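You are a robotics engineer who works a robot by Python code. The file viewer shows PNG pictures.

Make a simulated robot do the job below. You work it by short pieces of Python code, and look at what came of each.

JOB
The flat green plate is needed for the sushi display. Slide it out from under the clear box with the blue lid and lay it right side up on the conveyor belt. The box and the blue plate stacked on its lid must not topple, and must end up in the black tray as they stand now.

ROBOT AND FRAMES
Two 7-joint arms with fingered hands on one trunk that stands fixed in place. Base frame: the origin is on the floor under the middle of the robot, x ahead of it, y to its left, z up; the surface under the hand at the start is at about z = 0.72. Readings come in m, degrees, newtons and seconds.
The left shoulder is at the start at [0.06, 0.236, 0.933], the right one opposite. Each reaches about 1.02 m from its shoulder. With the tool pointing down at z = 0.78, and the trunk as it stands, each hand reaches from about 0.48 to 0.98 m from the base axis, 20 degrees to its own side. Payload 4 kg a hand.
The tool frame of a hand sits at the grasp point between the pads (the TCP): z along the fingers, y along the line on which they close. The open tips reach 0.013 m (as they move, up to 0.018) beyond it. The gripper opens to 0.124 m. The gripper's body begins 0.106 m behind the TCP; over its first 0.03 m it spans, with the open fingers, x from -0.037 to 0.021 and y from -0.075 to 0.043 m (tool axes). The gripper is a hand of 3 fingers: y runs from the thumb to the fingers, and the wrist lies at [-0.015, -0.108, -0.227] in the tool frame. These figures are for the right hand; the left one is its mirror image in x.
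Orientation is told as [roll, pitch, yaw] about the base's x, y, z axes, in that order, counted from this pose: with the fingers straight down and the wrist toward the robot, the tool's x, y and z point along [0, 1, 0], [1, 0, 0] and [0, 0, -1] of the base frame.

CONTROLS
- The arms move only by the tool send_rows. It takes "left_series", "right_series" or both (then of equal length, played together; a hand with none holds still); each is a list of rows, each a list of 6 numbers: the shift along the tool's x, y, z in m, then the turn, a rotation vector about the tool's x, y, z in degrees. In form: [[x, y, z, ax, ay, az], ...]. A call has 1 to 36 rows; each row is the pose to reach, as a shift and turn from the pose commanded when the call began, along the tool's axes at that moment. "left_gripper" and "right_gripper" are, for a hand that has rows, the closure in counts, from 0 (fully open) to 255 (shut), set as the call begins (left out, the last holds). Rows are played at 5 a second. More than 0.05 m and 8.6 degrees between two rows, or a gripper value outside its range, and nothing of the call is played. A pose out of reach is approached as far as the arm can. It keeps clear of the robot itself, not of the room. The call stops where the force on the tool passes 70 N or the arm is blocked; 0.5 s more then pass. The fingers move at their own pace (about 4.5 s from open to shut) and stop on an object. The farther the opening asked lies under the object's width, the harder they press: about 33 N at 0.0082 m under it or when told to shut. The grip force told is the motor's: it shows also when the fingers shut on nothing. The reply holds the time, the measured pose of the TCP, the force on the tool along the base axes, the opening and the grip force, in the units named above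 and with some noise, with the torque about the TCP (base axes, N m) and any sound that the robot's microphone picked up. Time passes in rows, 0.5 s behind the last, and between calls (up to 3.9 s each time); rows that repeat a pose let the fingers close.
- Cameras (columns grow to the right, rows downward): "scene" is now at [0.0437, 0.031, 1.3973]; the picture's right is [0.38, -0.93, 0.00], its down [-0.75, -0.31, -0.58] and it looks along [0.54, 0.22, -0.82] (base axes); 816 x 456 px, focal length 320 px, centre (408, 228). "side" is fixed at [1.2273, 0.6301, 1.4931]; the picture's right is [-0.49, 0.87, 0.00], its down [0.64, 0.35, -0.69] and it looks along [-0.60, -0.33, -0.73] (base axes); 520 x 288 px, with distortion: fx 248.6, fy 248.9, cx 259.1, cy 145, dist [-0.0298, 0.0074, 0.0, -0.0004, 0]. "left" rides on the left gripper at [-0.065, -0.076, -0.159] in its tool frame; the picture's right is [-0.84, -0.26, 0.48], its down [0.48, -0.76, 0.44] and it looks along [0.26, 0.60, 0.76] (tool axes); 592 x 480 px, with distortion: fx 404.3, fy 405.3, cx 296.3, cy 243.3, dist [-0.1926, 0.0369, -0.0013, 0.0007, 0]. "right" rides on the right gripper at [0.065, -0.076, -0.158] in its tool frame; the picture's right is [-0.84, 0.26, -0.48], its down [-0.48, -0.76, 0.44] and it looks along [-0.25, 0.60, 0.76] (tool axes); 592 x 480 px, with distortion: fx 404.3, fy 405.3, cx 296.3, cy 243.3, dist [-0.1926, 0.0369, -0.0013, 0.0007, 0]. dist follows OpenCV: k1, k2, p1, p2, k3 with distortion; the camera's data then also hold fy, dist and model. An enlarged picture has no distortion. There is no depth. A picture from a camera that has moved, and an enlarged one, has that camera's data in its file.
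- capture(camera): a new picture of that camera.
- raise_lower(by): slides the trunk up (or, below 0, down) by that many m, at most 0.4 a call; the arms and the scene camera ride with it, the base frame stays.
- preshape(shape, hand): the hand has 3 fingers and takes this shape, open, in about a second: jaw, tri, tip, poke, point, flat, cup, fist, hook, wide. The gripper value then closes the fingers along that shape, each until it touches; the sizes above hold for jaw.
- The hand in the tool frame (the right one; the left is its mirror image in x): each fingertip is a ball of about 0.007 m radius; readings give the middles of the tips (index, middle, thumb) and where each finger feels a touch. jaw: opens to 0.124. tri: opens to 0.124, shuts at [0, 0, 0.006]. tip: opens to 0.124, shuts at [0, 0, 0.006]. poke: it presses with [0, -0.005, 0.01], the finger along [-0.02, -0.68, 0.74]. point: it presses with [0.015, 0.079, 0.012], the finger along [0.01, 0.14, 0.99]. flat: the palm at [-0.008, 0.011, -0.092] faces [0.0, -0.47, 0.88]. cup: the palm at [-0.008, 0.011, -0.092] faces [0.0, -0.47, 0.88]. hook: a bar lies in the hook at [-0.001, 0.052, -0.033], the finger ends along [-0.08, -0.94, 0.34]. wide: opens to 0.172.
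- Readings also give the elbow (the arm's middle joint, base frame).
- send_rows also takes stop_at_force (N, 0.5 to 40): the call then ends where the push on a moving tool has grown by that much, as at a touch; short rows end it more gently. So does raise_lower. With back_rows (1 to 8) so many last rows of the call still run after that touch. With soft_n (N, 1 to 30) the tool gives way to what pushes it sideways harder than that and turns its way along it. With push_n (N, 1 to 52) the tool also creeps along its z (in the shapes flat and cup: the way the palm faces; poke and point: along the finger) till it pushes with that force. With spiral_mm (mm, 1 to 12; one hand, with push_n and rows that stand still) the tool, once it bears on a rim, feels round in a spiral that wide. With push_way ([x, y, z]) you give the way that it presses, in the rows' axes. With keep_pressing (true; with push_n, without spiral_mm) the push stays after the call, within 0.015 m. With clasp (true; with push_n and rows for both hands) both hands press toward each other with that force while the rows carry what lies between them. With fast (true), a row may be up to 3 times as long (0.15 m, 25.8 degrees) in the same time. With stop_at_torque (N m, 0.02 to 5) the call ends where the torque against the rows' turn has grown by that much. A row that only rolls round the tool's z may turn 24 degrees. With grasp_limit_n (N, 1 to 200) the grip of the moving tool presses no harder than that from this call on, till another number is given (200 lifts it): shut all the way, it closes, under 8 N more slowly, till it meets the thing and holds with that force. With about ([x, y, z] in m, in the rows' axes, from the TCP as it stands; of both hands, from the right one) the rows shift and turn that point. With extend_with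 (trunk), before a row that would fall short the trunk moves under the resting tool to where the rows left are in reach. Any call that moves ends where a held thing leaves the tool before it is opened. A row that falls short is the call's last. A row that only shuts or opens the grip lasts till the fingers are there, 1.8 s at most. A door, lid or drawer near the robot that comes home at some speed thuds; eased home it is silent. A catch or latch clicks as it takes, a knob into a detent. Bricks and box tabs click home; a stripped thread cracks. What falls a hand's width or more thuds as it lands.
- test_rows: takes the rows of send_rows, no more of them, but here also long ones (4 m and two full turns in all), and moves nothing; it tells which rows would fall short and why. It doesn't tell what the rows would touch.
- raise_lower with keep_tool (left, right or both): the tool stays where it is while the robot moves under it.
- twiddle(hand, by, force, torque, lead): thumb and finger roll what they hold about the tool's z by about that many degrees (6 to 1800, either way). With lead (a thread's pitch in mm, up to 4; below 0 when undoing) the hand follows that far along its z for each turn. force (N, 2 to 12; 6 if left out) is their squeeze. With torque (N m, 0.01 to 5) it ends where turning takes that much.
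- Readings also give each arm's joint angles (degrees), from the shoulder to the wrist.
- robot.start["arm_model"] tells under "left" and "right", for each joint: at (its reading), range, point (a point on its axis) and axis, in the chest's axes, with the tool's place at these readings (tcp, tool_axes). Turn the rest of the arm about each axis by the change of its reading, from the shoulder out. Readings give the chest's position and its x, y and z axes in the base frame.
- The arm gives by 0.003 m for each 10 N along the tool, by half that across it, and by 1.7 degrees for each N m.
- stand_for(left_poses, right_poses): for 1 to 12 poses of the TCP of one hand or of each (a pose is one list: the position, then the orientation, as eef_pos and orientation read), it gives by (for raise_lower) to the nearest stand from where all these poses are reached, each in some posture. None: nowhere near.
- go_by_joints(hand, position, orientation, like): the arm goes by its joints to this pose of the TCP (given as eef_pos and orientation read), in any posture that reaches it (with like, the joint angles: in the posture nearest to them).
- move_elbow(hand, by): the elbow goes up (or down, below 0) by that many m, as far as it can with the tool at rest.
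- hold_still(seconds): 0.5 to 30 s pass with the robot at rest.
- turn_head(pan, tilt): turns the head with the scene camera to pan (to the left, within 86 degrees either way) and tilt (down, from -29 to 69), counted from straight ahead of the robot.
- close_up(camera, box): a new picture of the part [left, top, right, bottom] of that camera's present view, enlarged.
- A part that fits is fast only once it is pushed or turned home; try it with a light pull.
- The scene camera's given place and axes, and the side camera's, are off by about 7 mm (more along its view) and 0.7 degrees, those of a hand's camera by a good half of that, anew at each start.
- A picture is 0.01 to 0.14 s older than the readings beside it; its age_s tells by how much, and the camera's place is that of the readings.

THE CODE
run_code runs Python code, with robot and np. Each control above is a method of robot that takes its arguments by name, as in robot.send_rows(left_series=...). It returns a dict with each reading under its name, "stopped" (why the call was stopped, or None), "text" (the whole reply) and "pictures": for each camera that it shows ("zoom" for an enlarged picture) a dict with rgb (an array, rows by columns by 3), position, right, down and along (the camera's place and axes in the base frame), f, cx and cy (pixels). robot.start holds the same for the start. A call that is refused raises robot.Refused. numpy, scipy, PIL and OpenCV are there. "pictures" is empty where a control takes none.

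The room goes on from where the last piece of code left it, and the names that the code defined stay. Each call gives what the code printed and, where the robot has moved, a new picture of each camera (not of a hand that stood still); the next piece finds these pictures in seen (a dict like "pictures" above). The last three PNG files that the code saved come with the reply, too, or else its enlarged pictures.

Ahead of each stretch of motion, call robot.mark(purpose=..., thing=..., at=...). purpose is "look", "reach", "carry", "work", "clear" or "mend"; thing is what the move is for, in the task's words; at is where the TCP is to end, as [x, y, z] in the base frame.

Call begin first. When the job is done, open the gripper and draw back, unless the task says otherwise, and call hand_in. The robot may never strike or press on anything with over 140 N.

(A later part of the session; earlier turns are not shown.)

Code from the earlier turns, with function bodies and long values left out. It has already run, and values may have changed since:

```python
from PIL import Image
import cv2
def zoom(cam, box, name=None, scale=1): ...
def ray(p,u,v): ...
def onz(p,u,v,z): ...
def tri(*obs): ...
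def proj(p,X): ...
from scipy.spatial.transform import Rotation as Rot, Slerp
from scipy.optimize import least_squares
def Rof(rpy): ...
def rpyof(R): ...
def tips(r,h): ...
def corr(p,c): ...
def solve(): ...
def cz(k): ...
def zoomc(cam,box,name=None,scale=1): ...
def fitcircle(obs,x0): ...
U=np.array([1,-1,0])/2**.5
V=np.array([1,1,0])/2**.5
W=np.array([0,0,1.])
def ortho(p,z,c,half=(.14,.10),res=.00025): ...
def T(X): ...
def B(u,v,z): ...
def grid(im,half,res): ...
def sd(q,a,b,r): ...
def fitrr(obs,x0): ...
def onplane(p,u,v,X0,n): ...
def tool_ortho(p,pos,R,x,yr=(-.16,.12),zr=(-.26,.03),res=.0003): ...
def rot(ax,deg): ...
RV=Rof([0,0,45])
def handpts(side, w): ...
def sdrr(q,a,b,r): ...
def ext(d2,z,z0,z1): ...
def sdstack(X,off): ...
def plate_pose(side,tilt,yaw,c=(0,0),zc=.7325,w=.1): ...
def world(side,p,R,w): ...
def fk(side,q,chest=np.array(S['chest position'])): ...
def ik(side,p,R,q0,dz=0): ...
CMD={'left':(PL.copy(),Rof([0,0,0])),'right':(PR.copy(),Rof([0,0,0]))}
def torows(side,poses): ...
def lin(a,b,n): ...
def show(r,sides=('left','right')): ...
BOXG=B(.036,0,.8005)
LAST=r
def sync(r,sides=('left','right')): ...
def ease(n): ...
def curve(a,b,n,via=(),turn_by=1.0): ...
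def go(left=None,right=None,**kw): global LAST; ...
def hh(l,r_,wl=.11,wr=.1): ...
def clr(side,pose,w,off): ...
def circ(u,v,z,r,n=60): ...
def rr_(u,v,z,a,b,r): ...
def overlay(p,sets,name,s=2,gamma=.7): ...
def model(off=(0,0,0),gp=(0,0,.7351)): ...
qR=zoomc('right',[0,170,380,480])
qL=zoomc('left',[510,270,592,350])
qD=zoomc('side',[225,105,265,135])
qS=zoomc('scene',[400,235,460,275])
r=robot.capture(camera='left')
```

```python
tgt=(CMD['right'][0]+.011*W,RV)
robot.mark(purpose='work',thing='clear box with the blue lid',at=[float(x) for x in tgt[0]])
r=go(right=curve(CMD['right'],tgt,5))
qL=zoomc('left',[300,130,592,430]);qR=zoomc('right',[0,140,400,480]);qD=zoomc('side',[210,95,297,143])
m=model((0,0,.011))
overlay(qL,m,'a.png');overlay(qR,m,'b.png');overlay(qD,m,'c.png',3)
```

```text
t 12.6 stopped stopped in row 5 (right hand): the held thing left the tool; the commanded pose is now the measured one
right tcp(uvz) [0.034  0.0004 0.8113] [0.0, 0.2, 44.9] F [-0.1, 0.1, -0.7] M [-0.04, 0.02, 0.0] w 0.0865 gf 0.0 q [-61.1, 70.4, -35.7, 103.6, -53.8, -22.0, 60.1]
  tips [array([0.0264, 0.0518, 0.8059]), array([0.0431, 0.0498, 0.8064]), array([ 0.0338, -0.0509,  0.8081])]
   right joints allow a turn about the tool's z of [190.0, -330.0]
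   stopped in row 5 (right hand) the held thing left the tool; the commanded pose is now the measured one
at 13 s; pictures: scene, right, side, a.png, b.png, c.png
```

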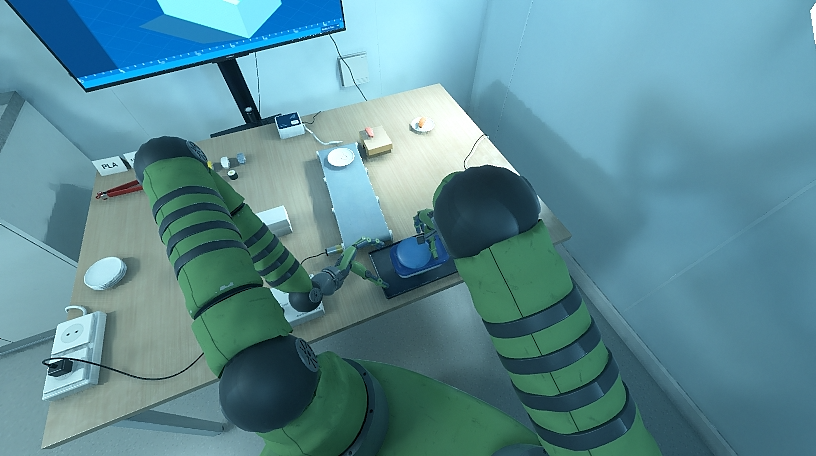

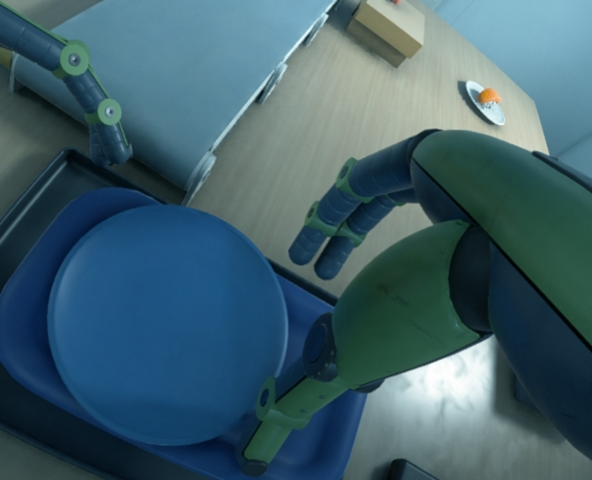

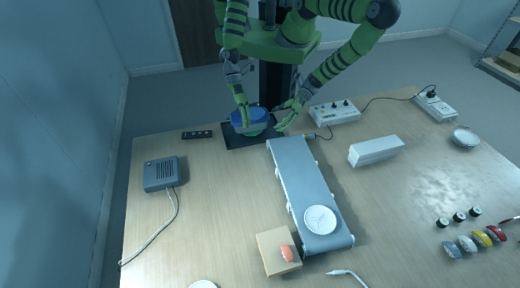

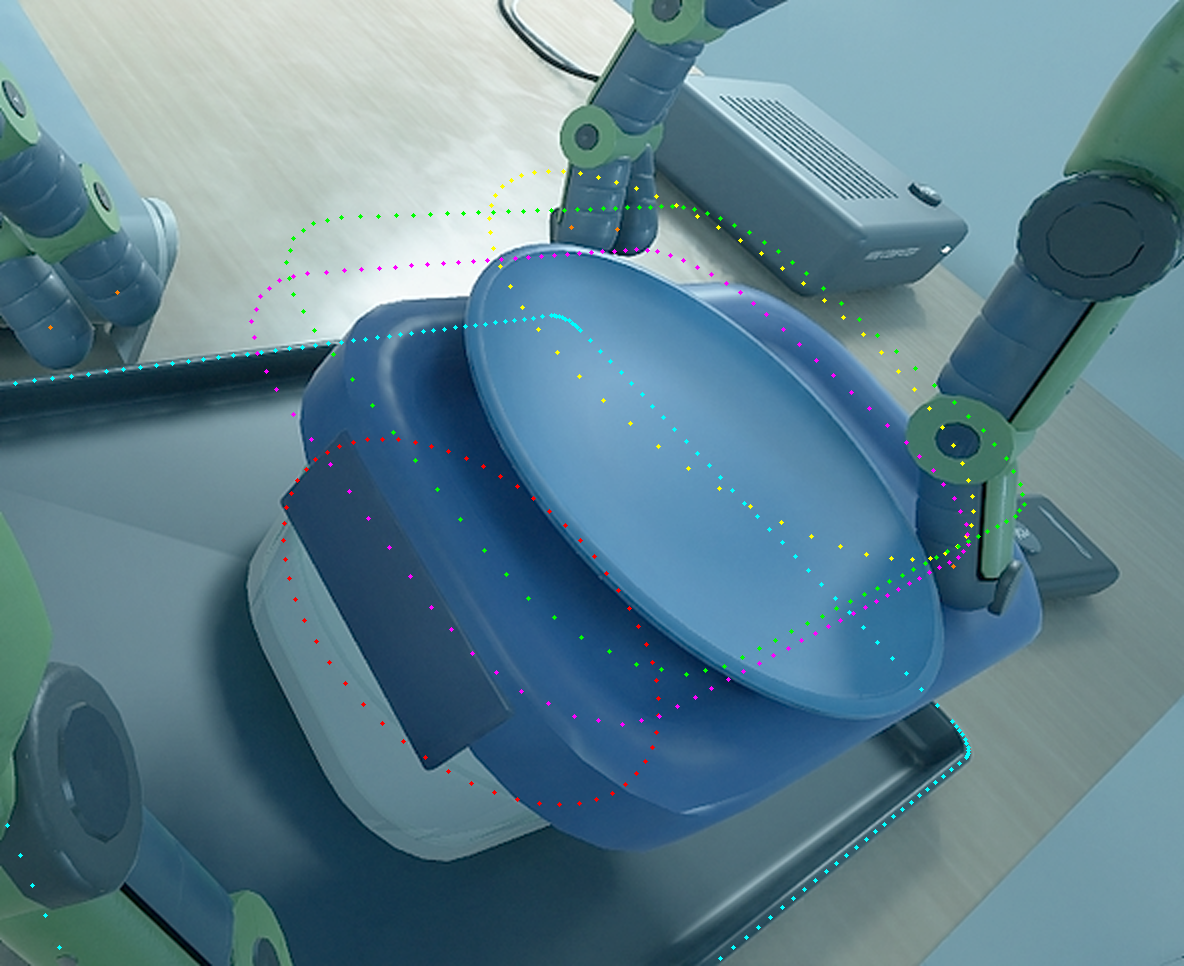

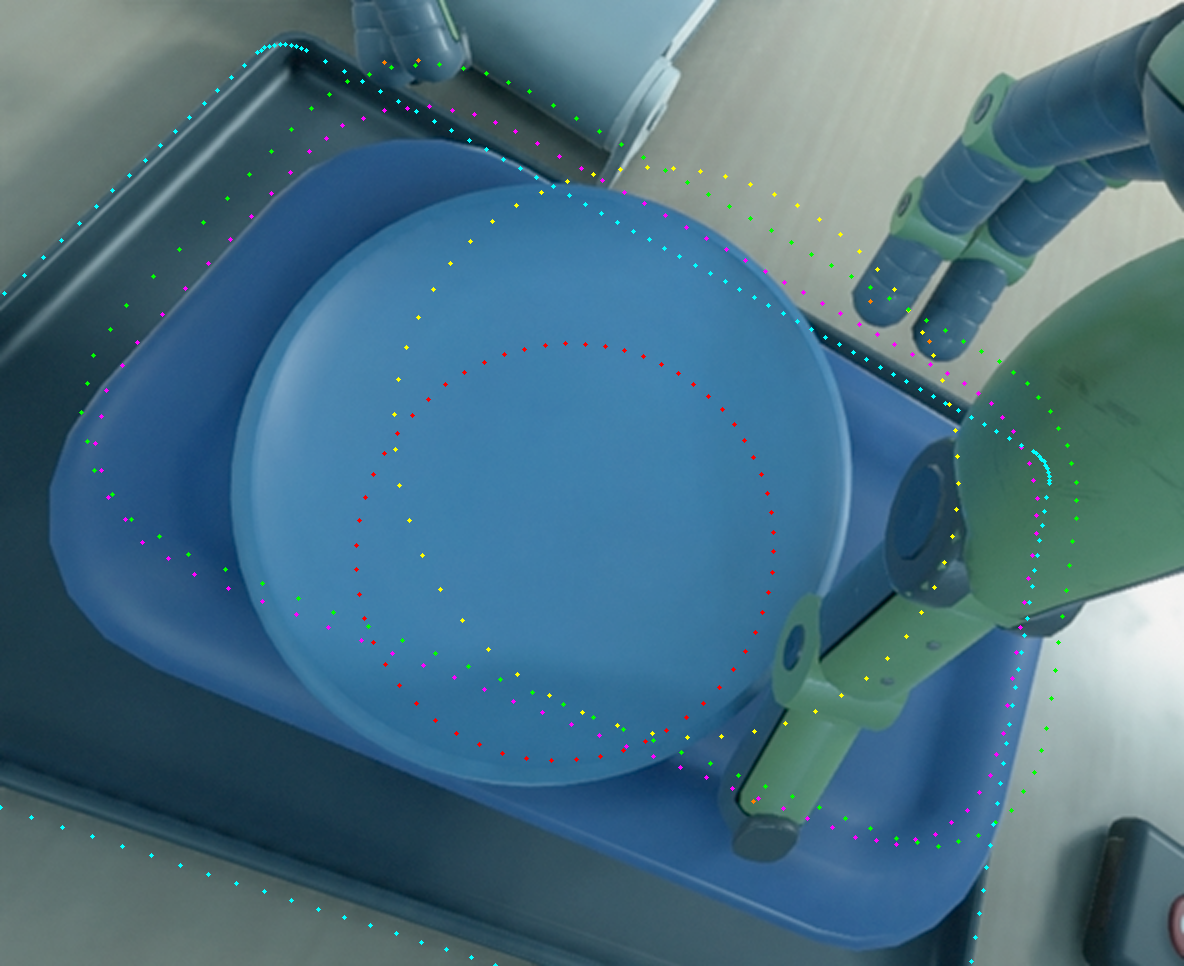

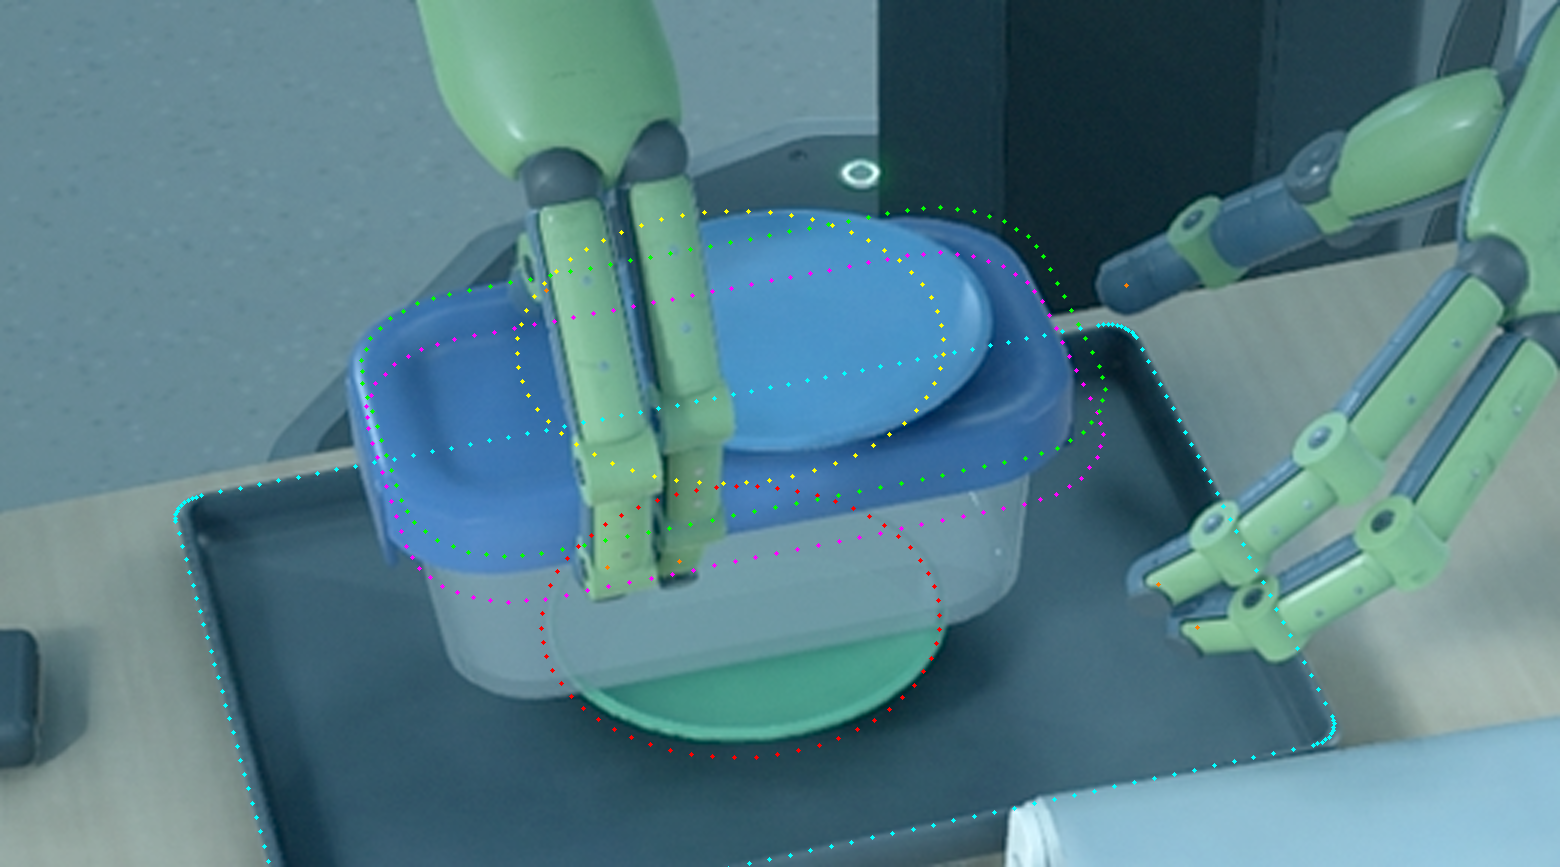

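```python
print(r['text'])
for n,u,v,uu in [('IP load',948,481,.0275),('MCP load',1072,281,.023),('tip load',962,598,.0374),('IP free',957,440,.0245),('MCP free',1095,236,.020),('tip free',968,562,.034),('DIP load',565,164,.019),('PIP load',644,39,.016),('DIP free',586,136,.0175),('PIP free',665,8,.0145)]:
    print(n,T(onplane(qL,u/2,v/2,B(uu,0,0),U)))
qL=zoomc('left',[300,170,592,450]);qR=zoomc('right',[0,170,400,480]);qD=zoomc('side',[210,95,297,143]);qS=zoomc('scene',[350,215,486,291])
overlay(qL,[],'a.png');overlay(qS,[],'b.png');overlay(qD,[],'c.png',3)
```

```text
t: 12.6
left_eef_pos: [0.4494, 0.278, 0.774]
left_orientation: [-52.9, -4.0, 32.2]
left_ft_force: [-0.3, -0.1, -0.4]
left_ft_torque: [0.0, -0.01, 0.02]
left_grip_width: 0.1138
left_grip_force: 0.2
left_shape: jaw
left_fingertips: [[-0.0077, 0.0646, 0.0049], [0.0085, 0.0656, 0.0049], [0.0, -0.0665, 0.0035]]
left_joint angles: [52.7, 56.2, 3.9, 140.4, -45.8, -69.8, 23.7]
left_elbow: [0.274, 0.5591, 1.2151]
right_eef_pos: [0.5473, 0.1737, 0.8113]
right_orientation: [0.0, 0.2, 44.9]
right_ft_force: [-0.1, 0.1, -0.7]
right_ft_torque: [-0.04, 0.02, 0.0]
right_grip_width: 0.0865
right_grip_force: 0.0
right_shape: jaw
right_fingertips: [[0.0077, 0.0515, 0.0052], [-0.009, 0.0495, 0.0047], [0.0001, -0.0512, 0.0034]]
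right_joint angles: [-61.1, 70.4, -35.7, 103.6, -53.8, -22.0, 60.1]
right_elbow: [0.2641, 0.0363, 1.3434]
right joints allow a turn about the tool's z of: [190.0, -330.0]
trunk travel left (down, up): [-0.495, 0.095]
chest position: [0.0025, 0.0026, 1.1324]
chest axes: [[1.0, 0.0, -0.0017], [0.0, 1.0, -0.0018], [0.0017, 0.0018, 1.0]]
head pan, tilt: [22.2, 54.5]
stopped in row 5 (right hand): the held thing left the tool; the commanded pose is now the measured one
IP load [ 0.0275 -0.0395  0.8218]
MCP load [ 0.023  -0.0277  0.862 ]
tip load [ 0.0374 -0.0559  0.8032]
IP free [ 0.0245 -0.0354  0.8295]
MCP free [ 0.02   -0.0253  0.8699]
tip free [ 0.034  -0.0517  0.8106]
DIP load [0.019  0.0592 0.8191]
PIP load [0.016  0.06   0.8513]
DIP free [0.0175 0.0583 0.8276]
PIP free [0.0145 0.0595 0.8589]
at 13 s; pictures: a.png, b.png, c.png
```

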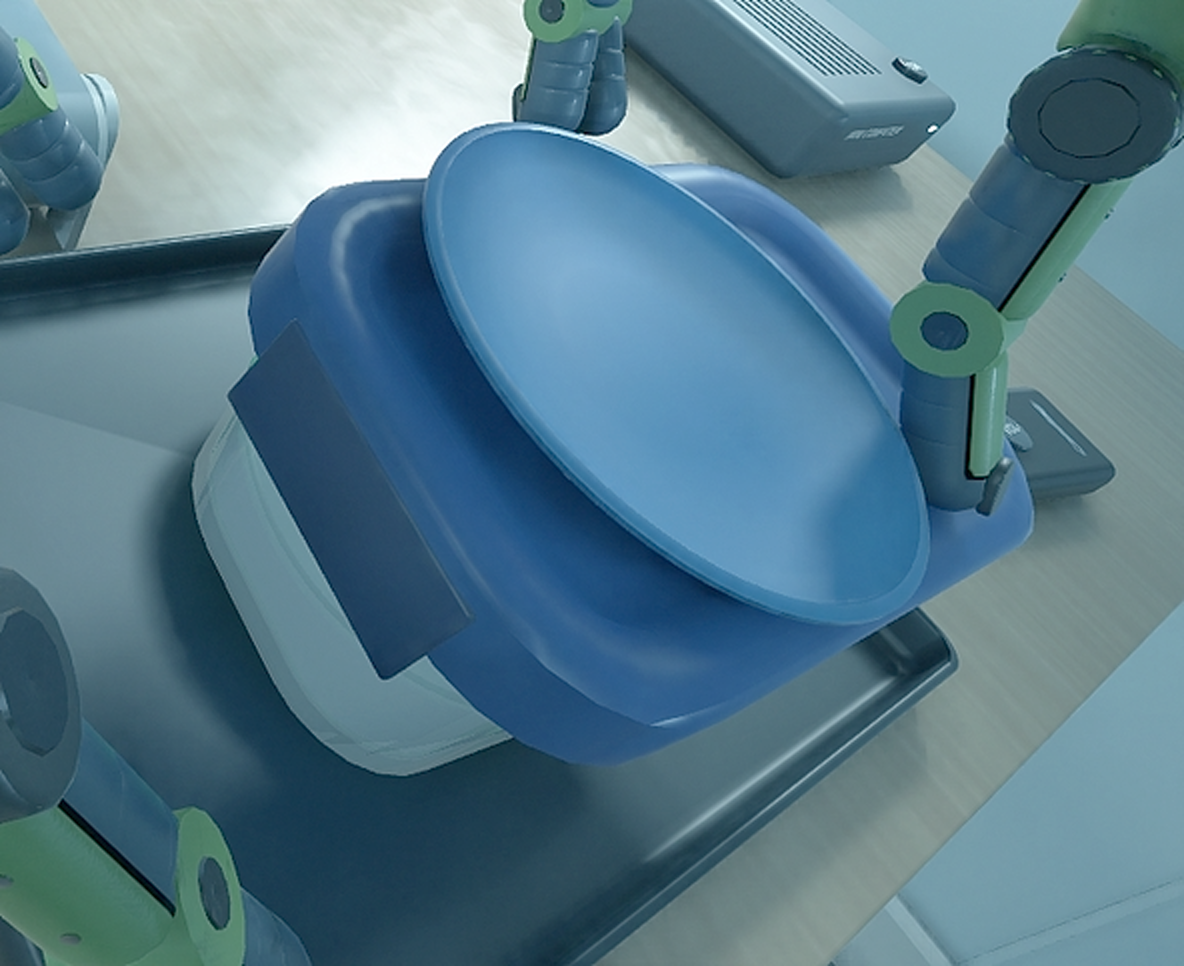

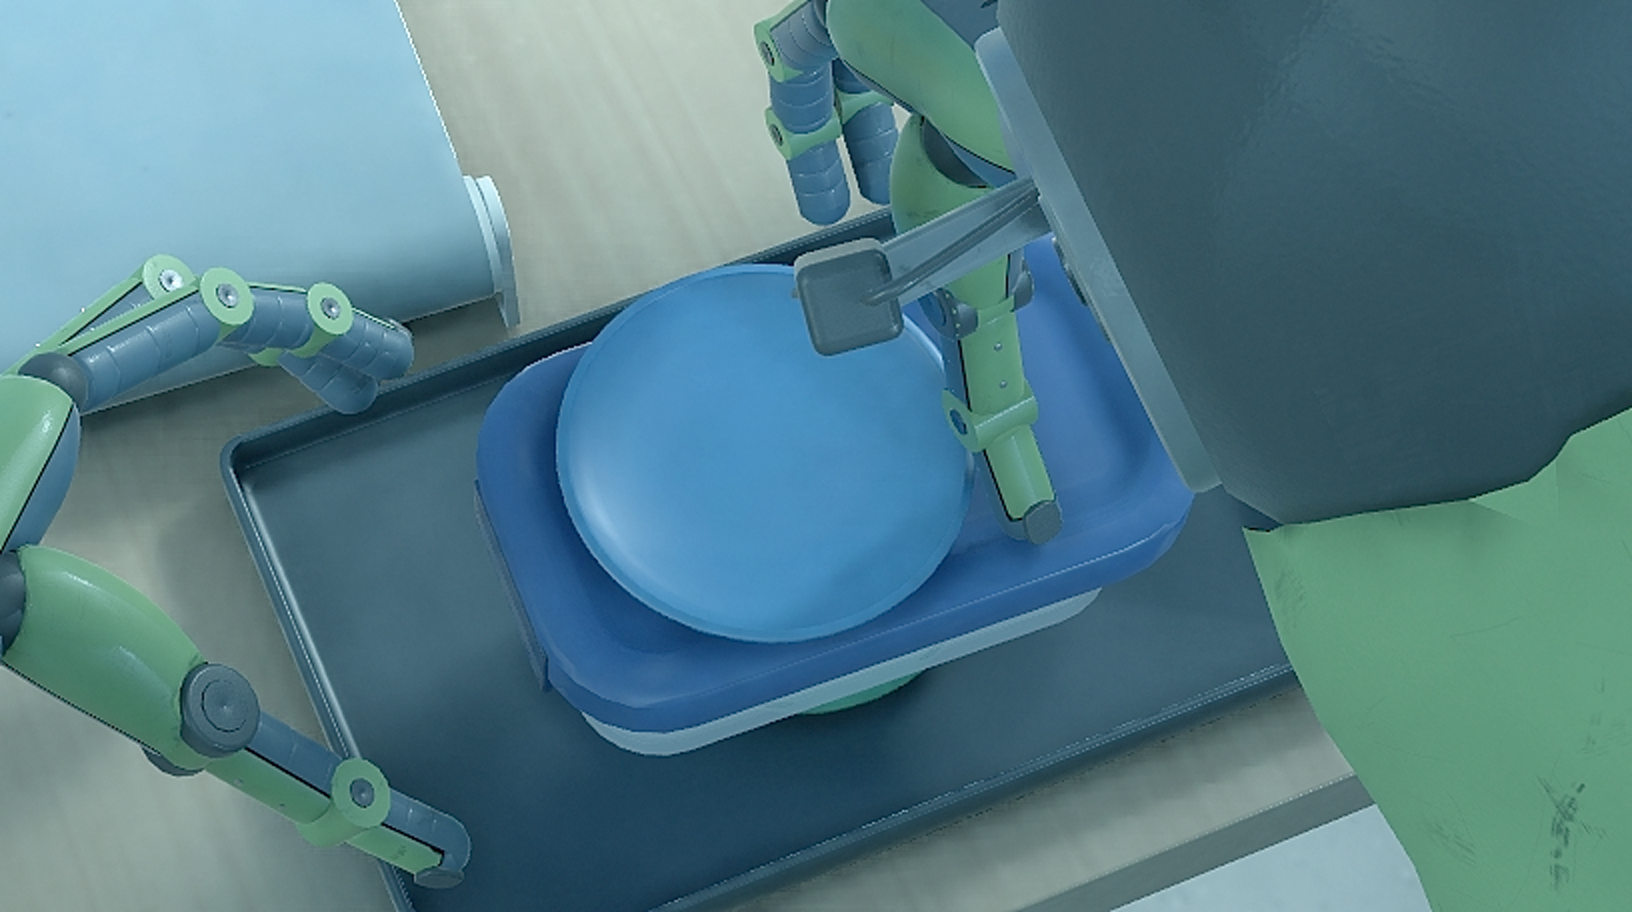

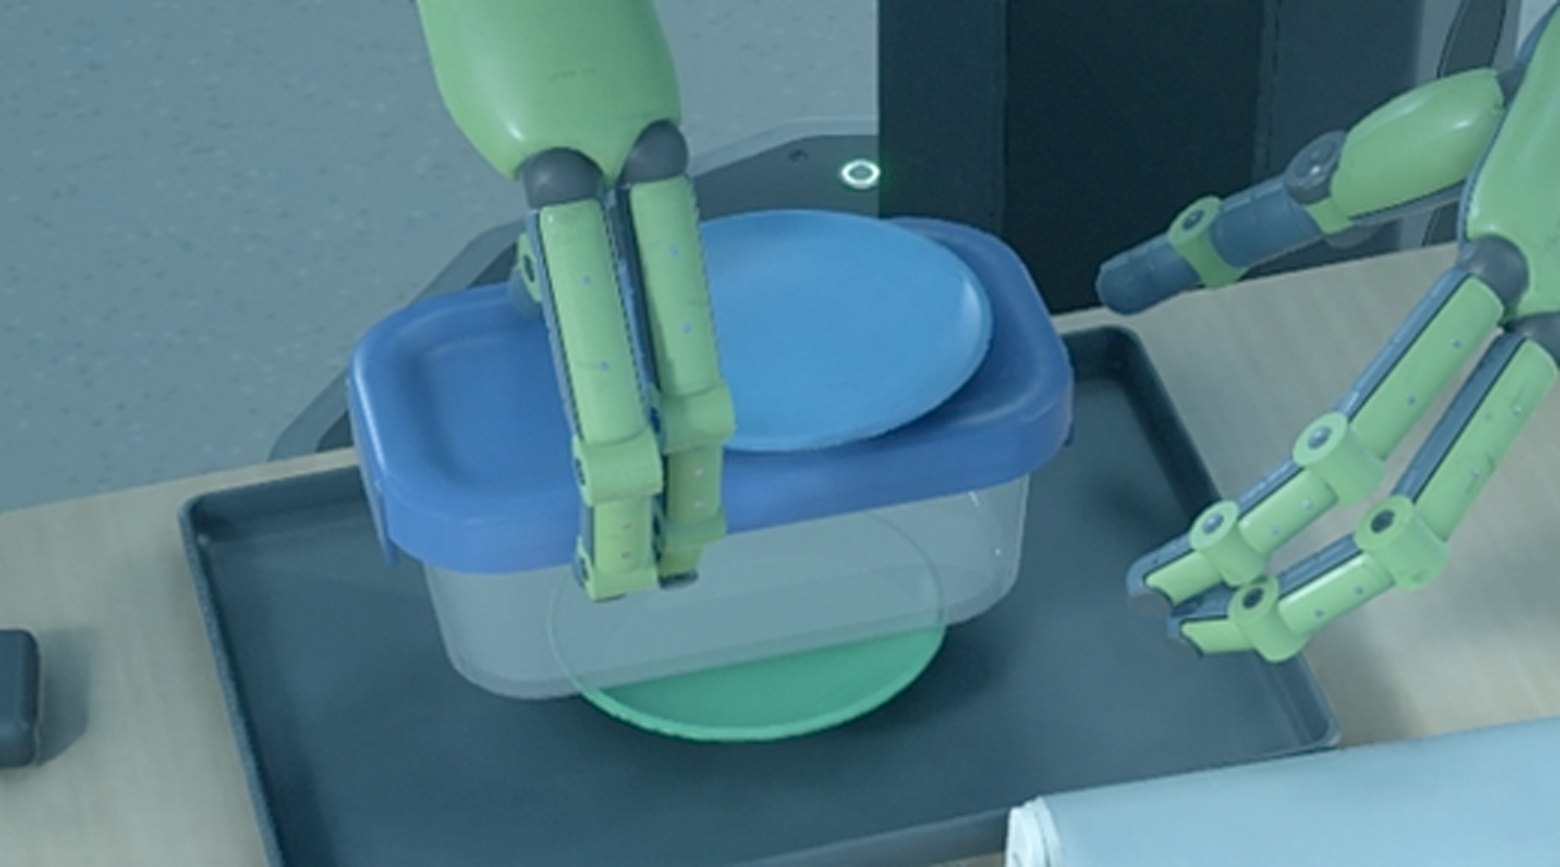

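```python
TB=np.stack([U,V,W],1)
def fitcirc3(obs,x0,rad):
    def res(x):
        n=TB@np.array([x[3],x[4],1]);n/=np.linalg.norm(n);c=B(*x[:3])
        return [np.linalg.norm(onplane(p,u,v,c,n)-c)-rad for p,u,v in obs]
    o=least_squares(res,x0,x_scale=.01);return o.x[:3],np.degrees(o.x[3:]),np.abs(o.fun).max()
def ob(p,s,L): return [(p,u/s,v/s) for u,v in L]
blue=ob(qL,2,[(422,205),(530,123),(760,231),(929,540),(840,622),(560,472),(680,577)])+ob(qS,2,[(556,445),(760,265),(775,642),(630,595),(920,583),(620,318)])+ob(qD,3,[(790,210),(992,315),(790,451),(930,412),(930,241)])
print('blue',fitcirc3(blue,[0,0,.81,0,0],.0505))
green=ob(qD,3,[(548,620),(580,690),(740,742),(880,708),(946,620),(900,532)])+ob(qS,2,[(810,714),(870,702),(920,673)])
print('green',fitcirc3(green,[0,0,.735,0,0],.05))
def fitbox(skirt,bot,x0=(0,0,0,0,0,0),hw=.0488):
    def res(x):
        R=TB@Rot.from_rotvec(x[3:]).as_matrix();c=B(x[0],x[1],.735+x[2]);out=[]
        for obs,z,a,b,r_ in ((skirt,.7888,.0848,hw,.028),(bot,.74,.0725,.0371,.0237)):
            for p,u,v in obs:
                q=R.T@(onplane(p,u,v,c+R[:,2]*(z-.735),R[:,2])-c);out.append(sd(q[:2],a,b,r_))
        return out
    o=least_squares(res,np.array(x0,float),x_scale=.01);return o.x[:3],np.degrees(o.x[3:]),np.abs(o.fun).max()
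sk=ob(qL,2,[(430,658),(515,740),(610,765),(249,310)])+ob(qS,2,[(552,684),(590,716),(650,731),(900,652),(1110,585),(1170,548)])+ob(qD,3,[(400,547),(490,574),(800,519),(1020,477),(1060,448)])
bt=ob(qS,2,[(605,738),(665,755),(800,714),(1060,624)])+ob(qD,3,[(455,668),(530,699),(960,621),(1005,595)])+ob(qL,2,[(400,775),(330,742)])
print('box',fitbox(sk,bt))
pS=zoomc('scene',[340,245,400,290]);overlay(pS,[(tips(LAST,'left'),(255,0,0))],'a.png')
pL=zoomc('left',[200,330,400,480]);overlay(pL,[(tips(LAST,'left'),(255,0,0))],'b.png')
overlay(qR,[(tips(LAST,'right'),(255,0,0))],'c.png')
PLn,RLn=np.array(LAST['left_eef_pos']),Rof(LAST['left_orientation'])
for n,u,v,x in [('thIP',362,794,-.009),('thMCP',222,707,-.013),('DIP',329,307,-.016),('PIP',227,296,-.019),('midPIP',170,280,.003)]:
    print(n,RLn.T@(onplane(qS,u/2,v/2,PLn+x*RLn[:,0],RLn[:,0])-PLn))
```

```text
blue (array([-0.0163, -0.0152,  0.8139]), array([-2.3174, -4.2659]), np.float64(0.0017327232056909073))
green (array([-0.0017,  0.    ,  0.7365]), array([-0.5307, -3.6832]), np.float64(0.0002444718753989647))
box (array([ 0.0016, -0.0113,  0.0008]), array([ 5.295 ,  0.6335, -2.0634]), np.float64(0.0014594904641935282))
thIP [-0.009  -0.0597 -0.0222]
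thMCP [-0.013  -0.0443 -0.0609]
DIP [-0.016   0.0693 -0.0163]
PIP [-0.019   0.0639 -0.0488]
midPIP [ 0.003   0.0808 -0.0495]
at 13 s; pictures: a.png, b.png, c.png
```

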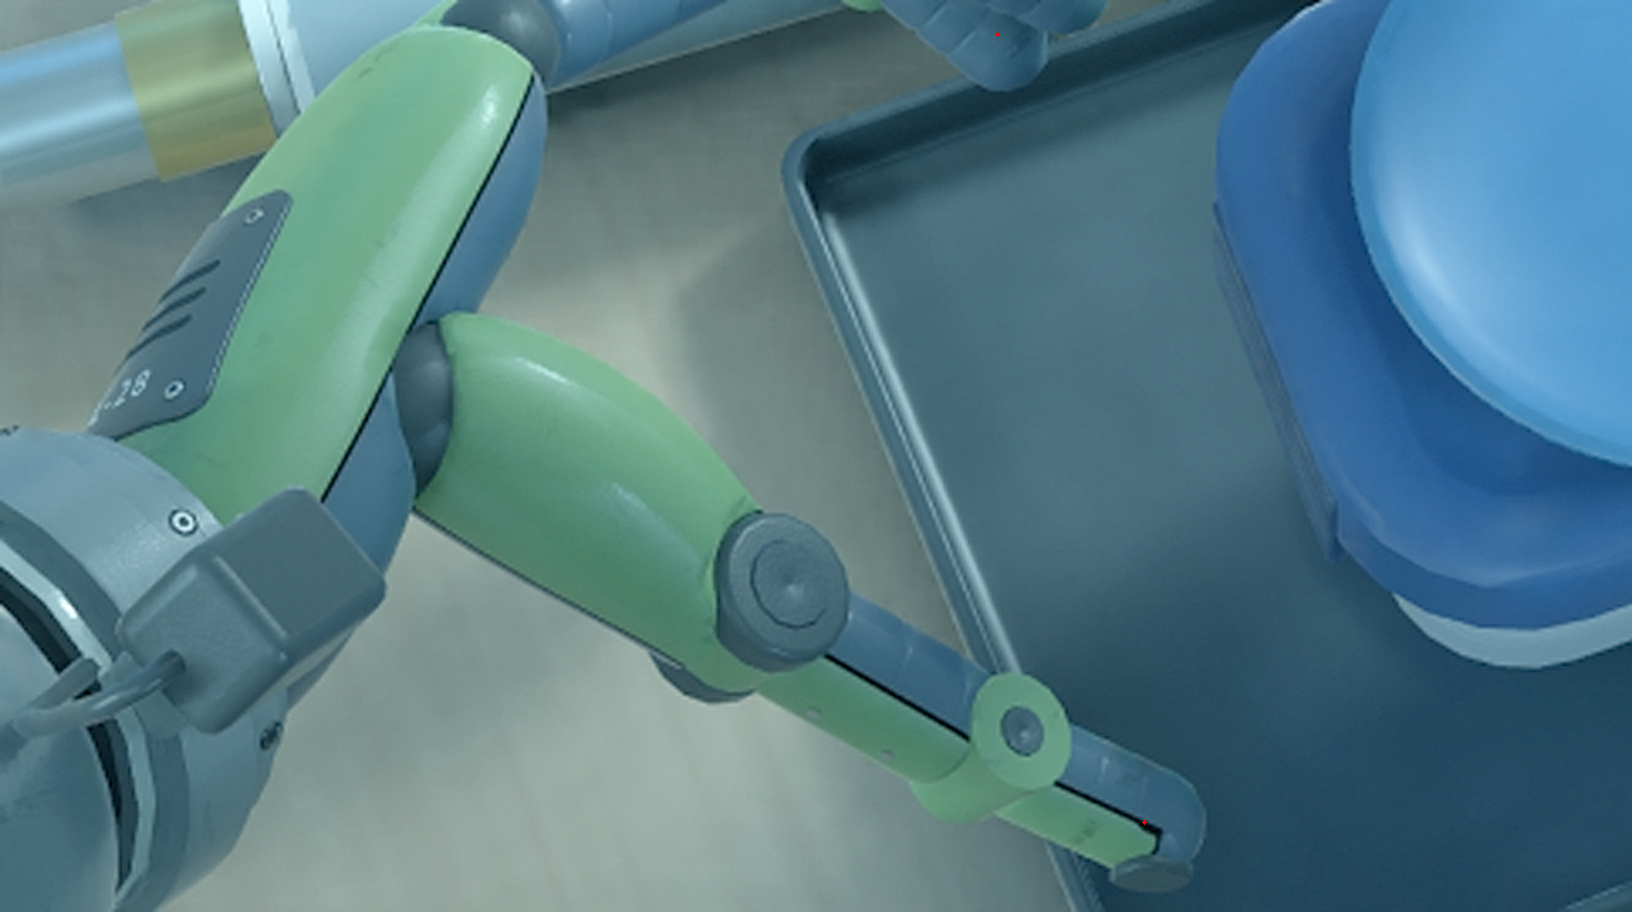

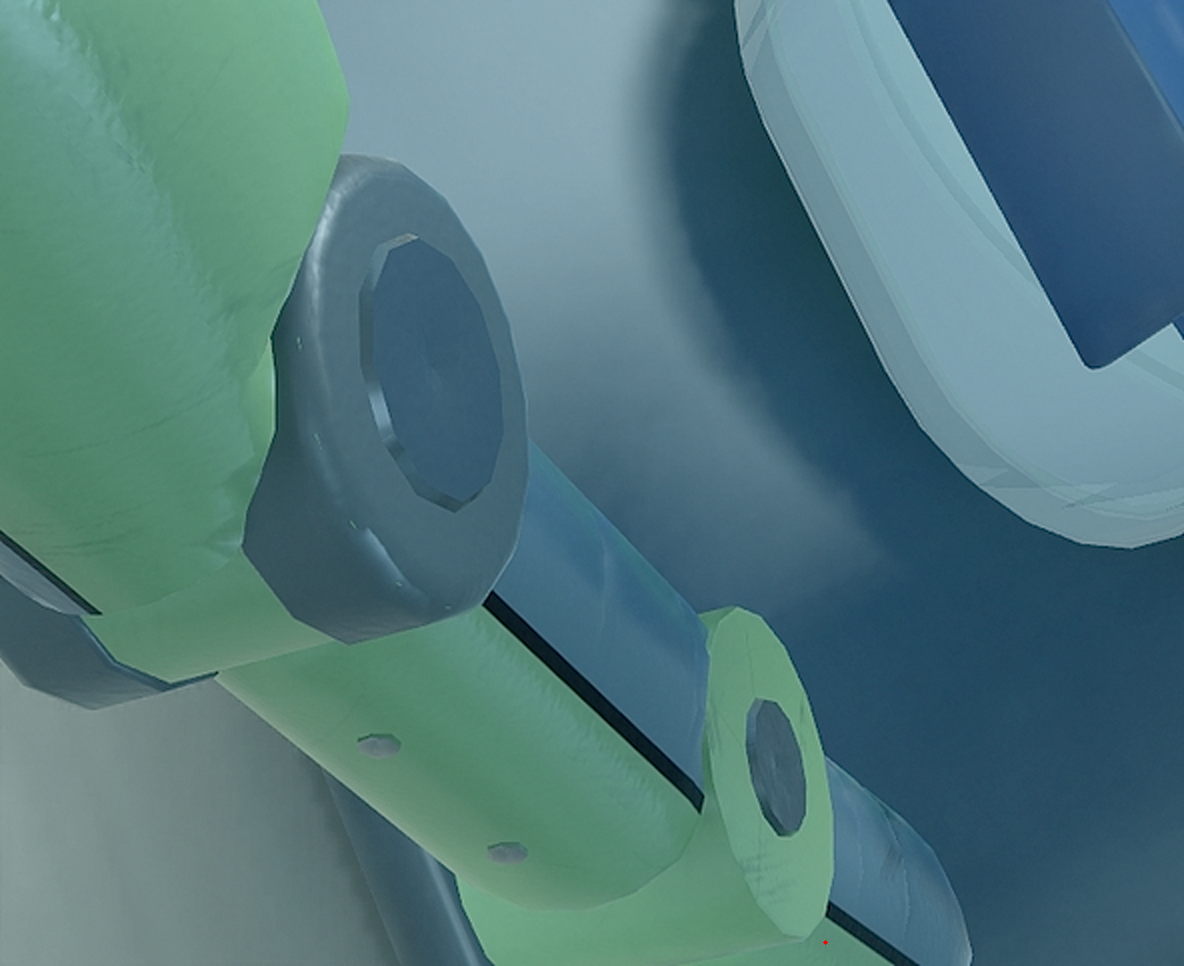

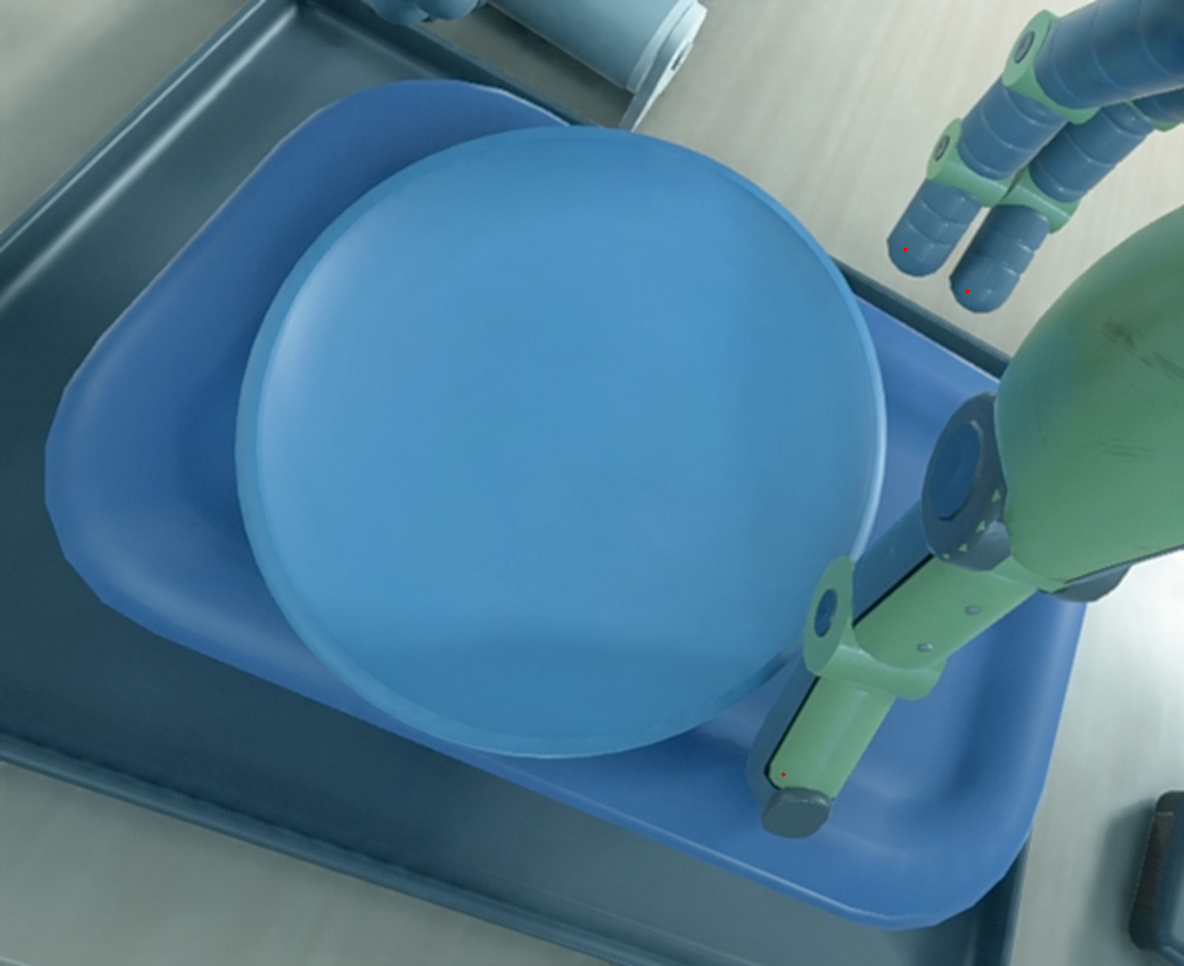

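```python
tgt=(CMD['right'][0]+.012*W,CMD['right'][1])
robot.mark(purpose='mend',thing='clear box with the blue lid',at=[float(x) for x in B(.034,-.008,.829)])
r=go(right=curve(CMD['right'],tgt,6))
r=go(right=curve(CMD['right'],(B(.034,-.008,.829),CMD['right'][1]),3),right_gripper=48)
qL=zoomc('left',[300,100,592,450]);qD=zoomc('side',[210,95,297,143]);qS=zoomc('scene',[350,215,486,291])
m=model((.002,-.011,0),(-.002,0,.7351))
overlay(qL,m,'a.png');overlay(qS,m,'b.png');overlay(qD,m,'c.png',3)
print(r['right_fingertips'])
```

```text
t 14.3 stopped None
right tcp(uvz) [ 0.0356 -0.0003  0.8225] [0.0, 0.2, 44.9] F [0.3, -0.1, 0.6] M [-0.01, 0.02, -0.01] w 0.0878 gf 0.0 q [-60.7, 68.4, -34.9, 104.0, -55.7, -20.6, 60.7]
  tips [array([0.028 , 0.0512, 0.8171]), array([0.0447, 0.0492, 0.8176]), array([ 0.035 , -0.0523,  0.8186])]
   right joints allow a turn about the tool's z of [190.0, -330.0]
t 15.3 stopped None
right tcp(uvz) [ 0.0351 -0.0071  0.8297] [0.1, 0.1, 44.9] F [0.2, 0.6, -1.0] M [0.02, 0.02, -0.02] w 0.1016 gf 0.1 q [-61.5, 67.4, -35.6, 105.9, -54.8, -21.2, 59.8]
  tips [array([0.0273, 0.0515, 0.8241]), array([0.044 , 0.0497, 0.8249]), array([ 0.0356, -0.0655,  0.8261])]
   right joints allow a turn about the tool's z of [190.0, -330.0]
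[[0.0079, 0.0586, 0.0055], [-0.0088, 0.0569, 0.0047], [-0.0006, -0.0584, 0.0037]]
at 15 s; pictures: scene, right, side, a.png, b.png, c.png
```

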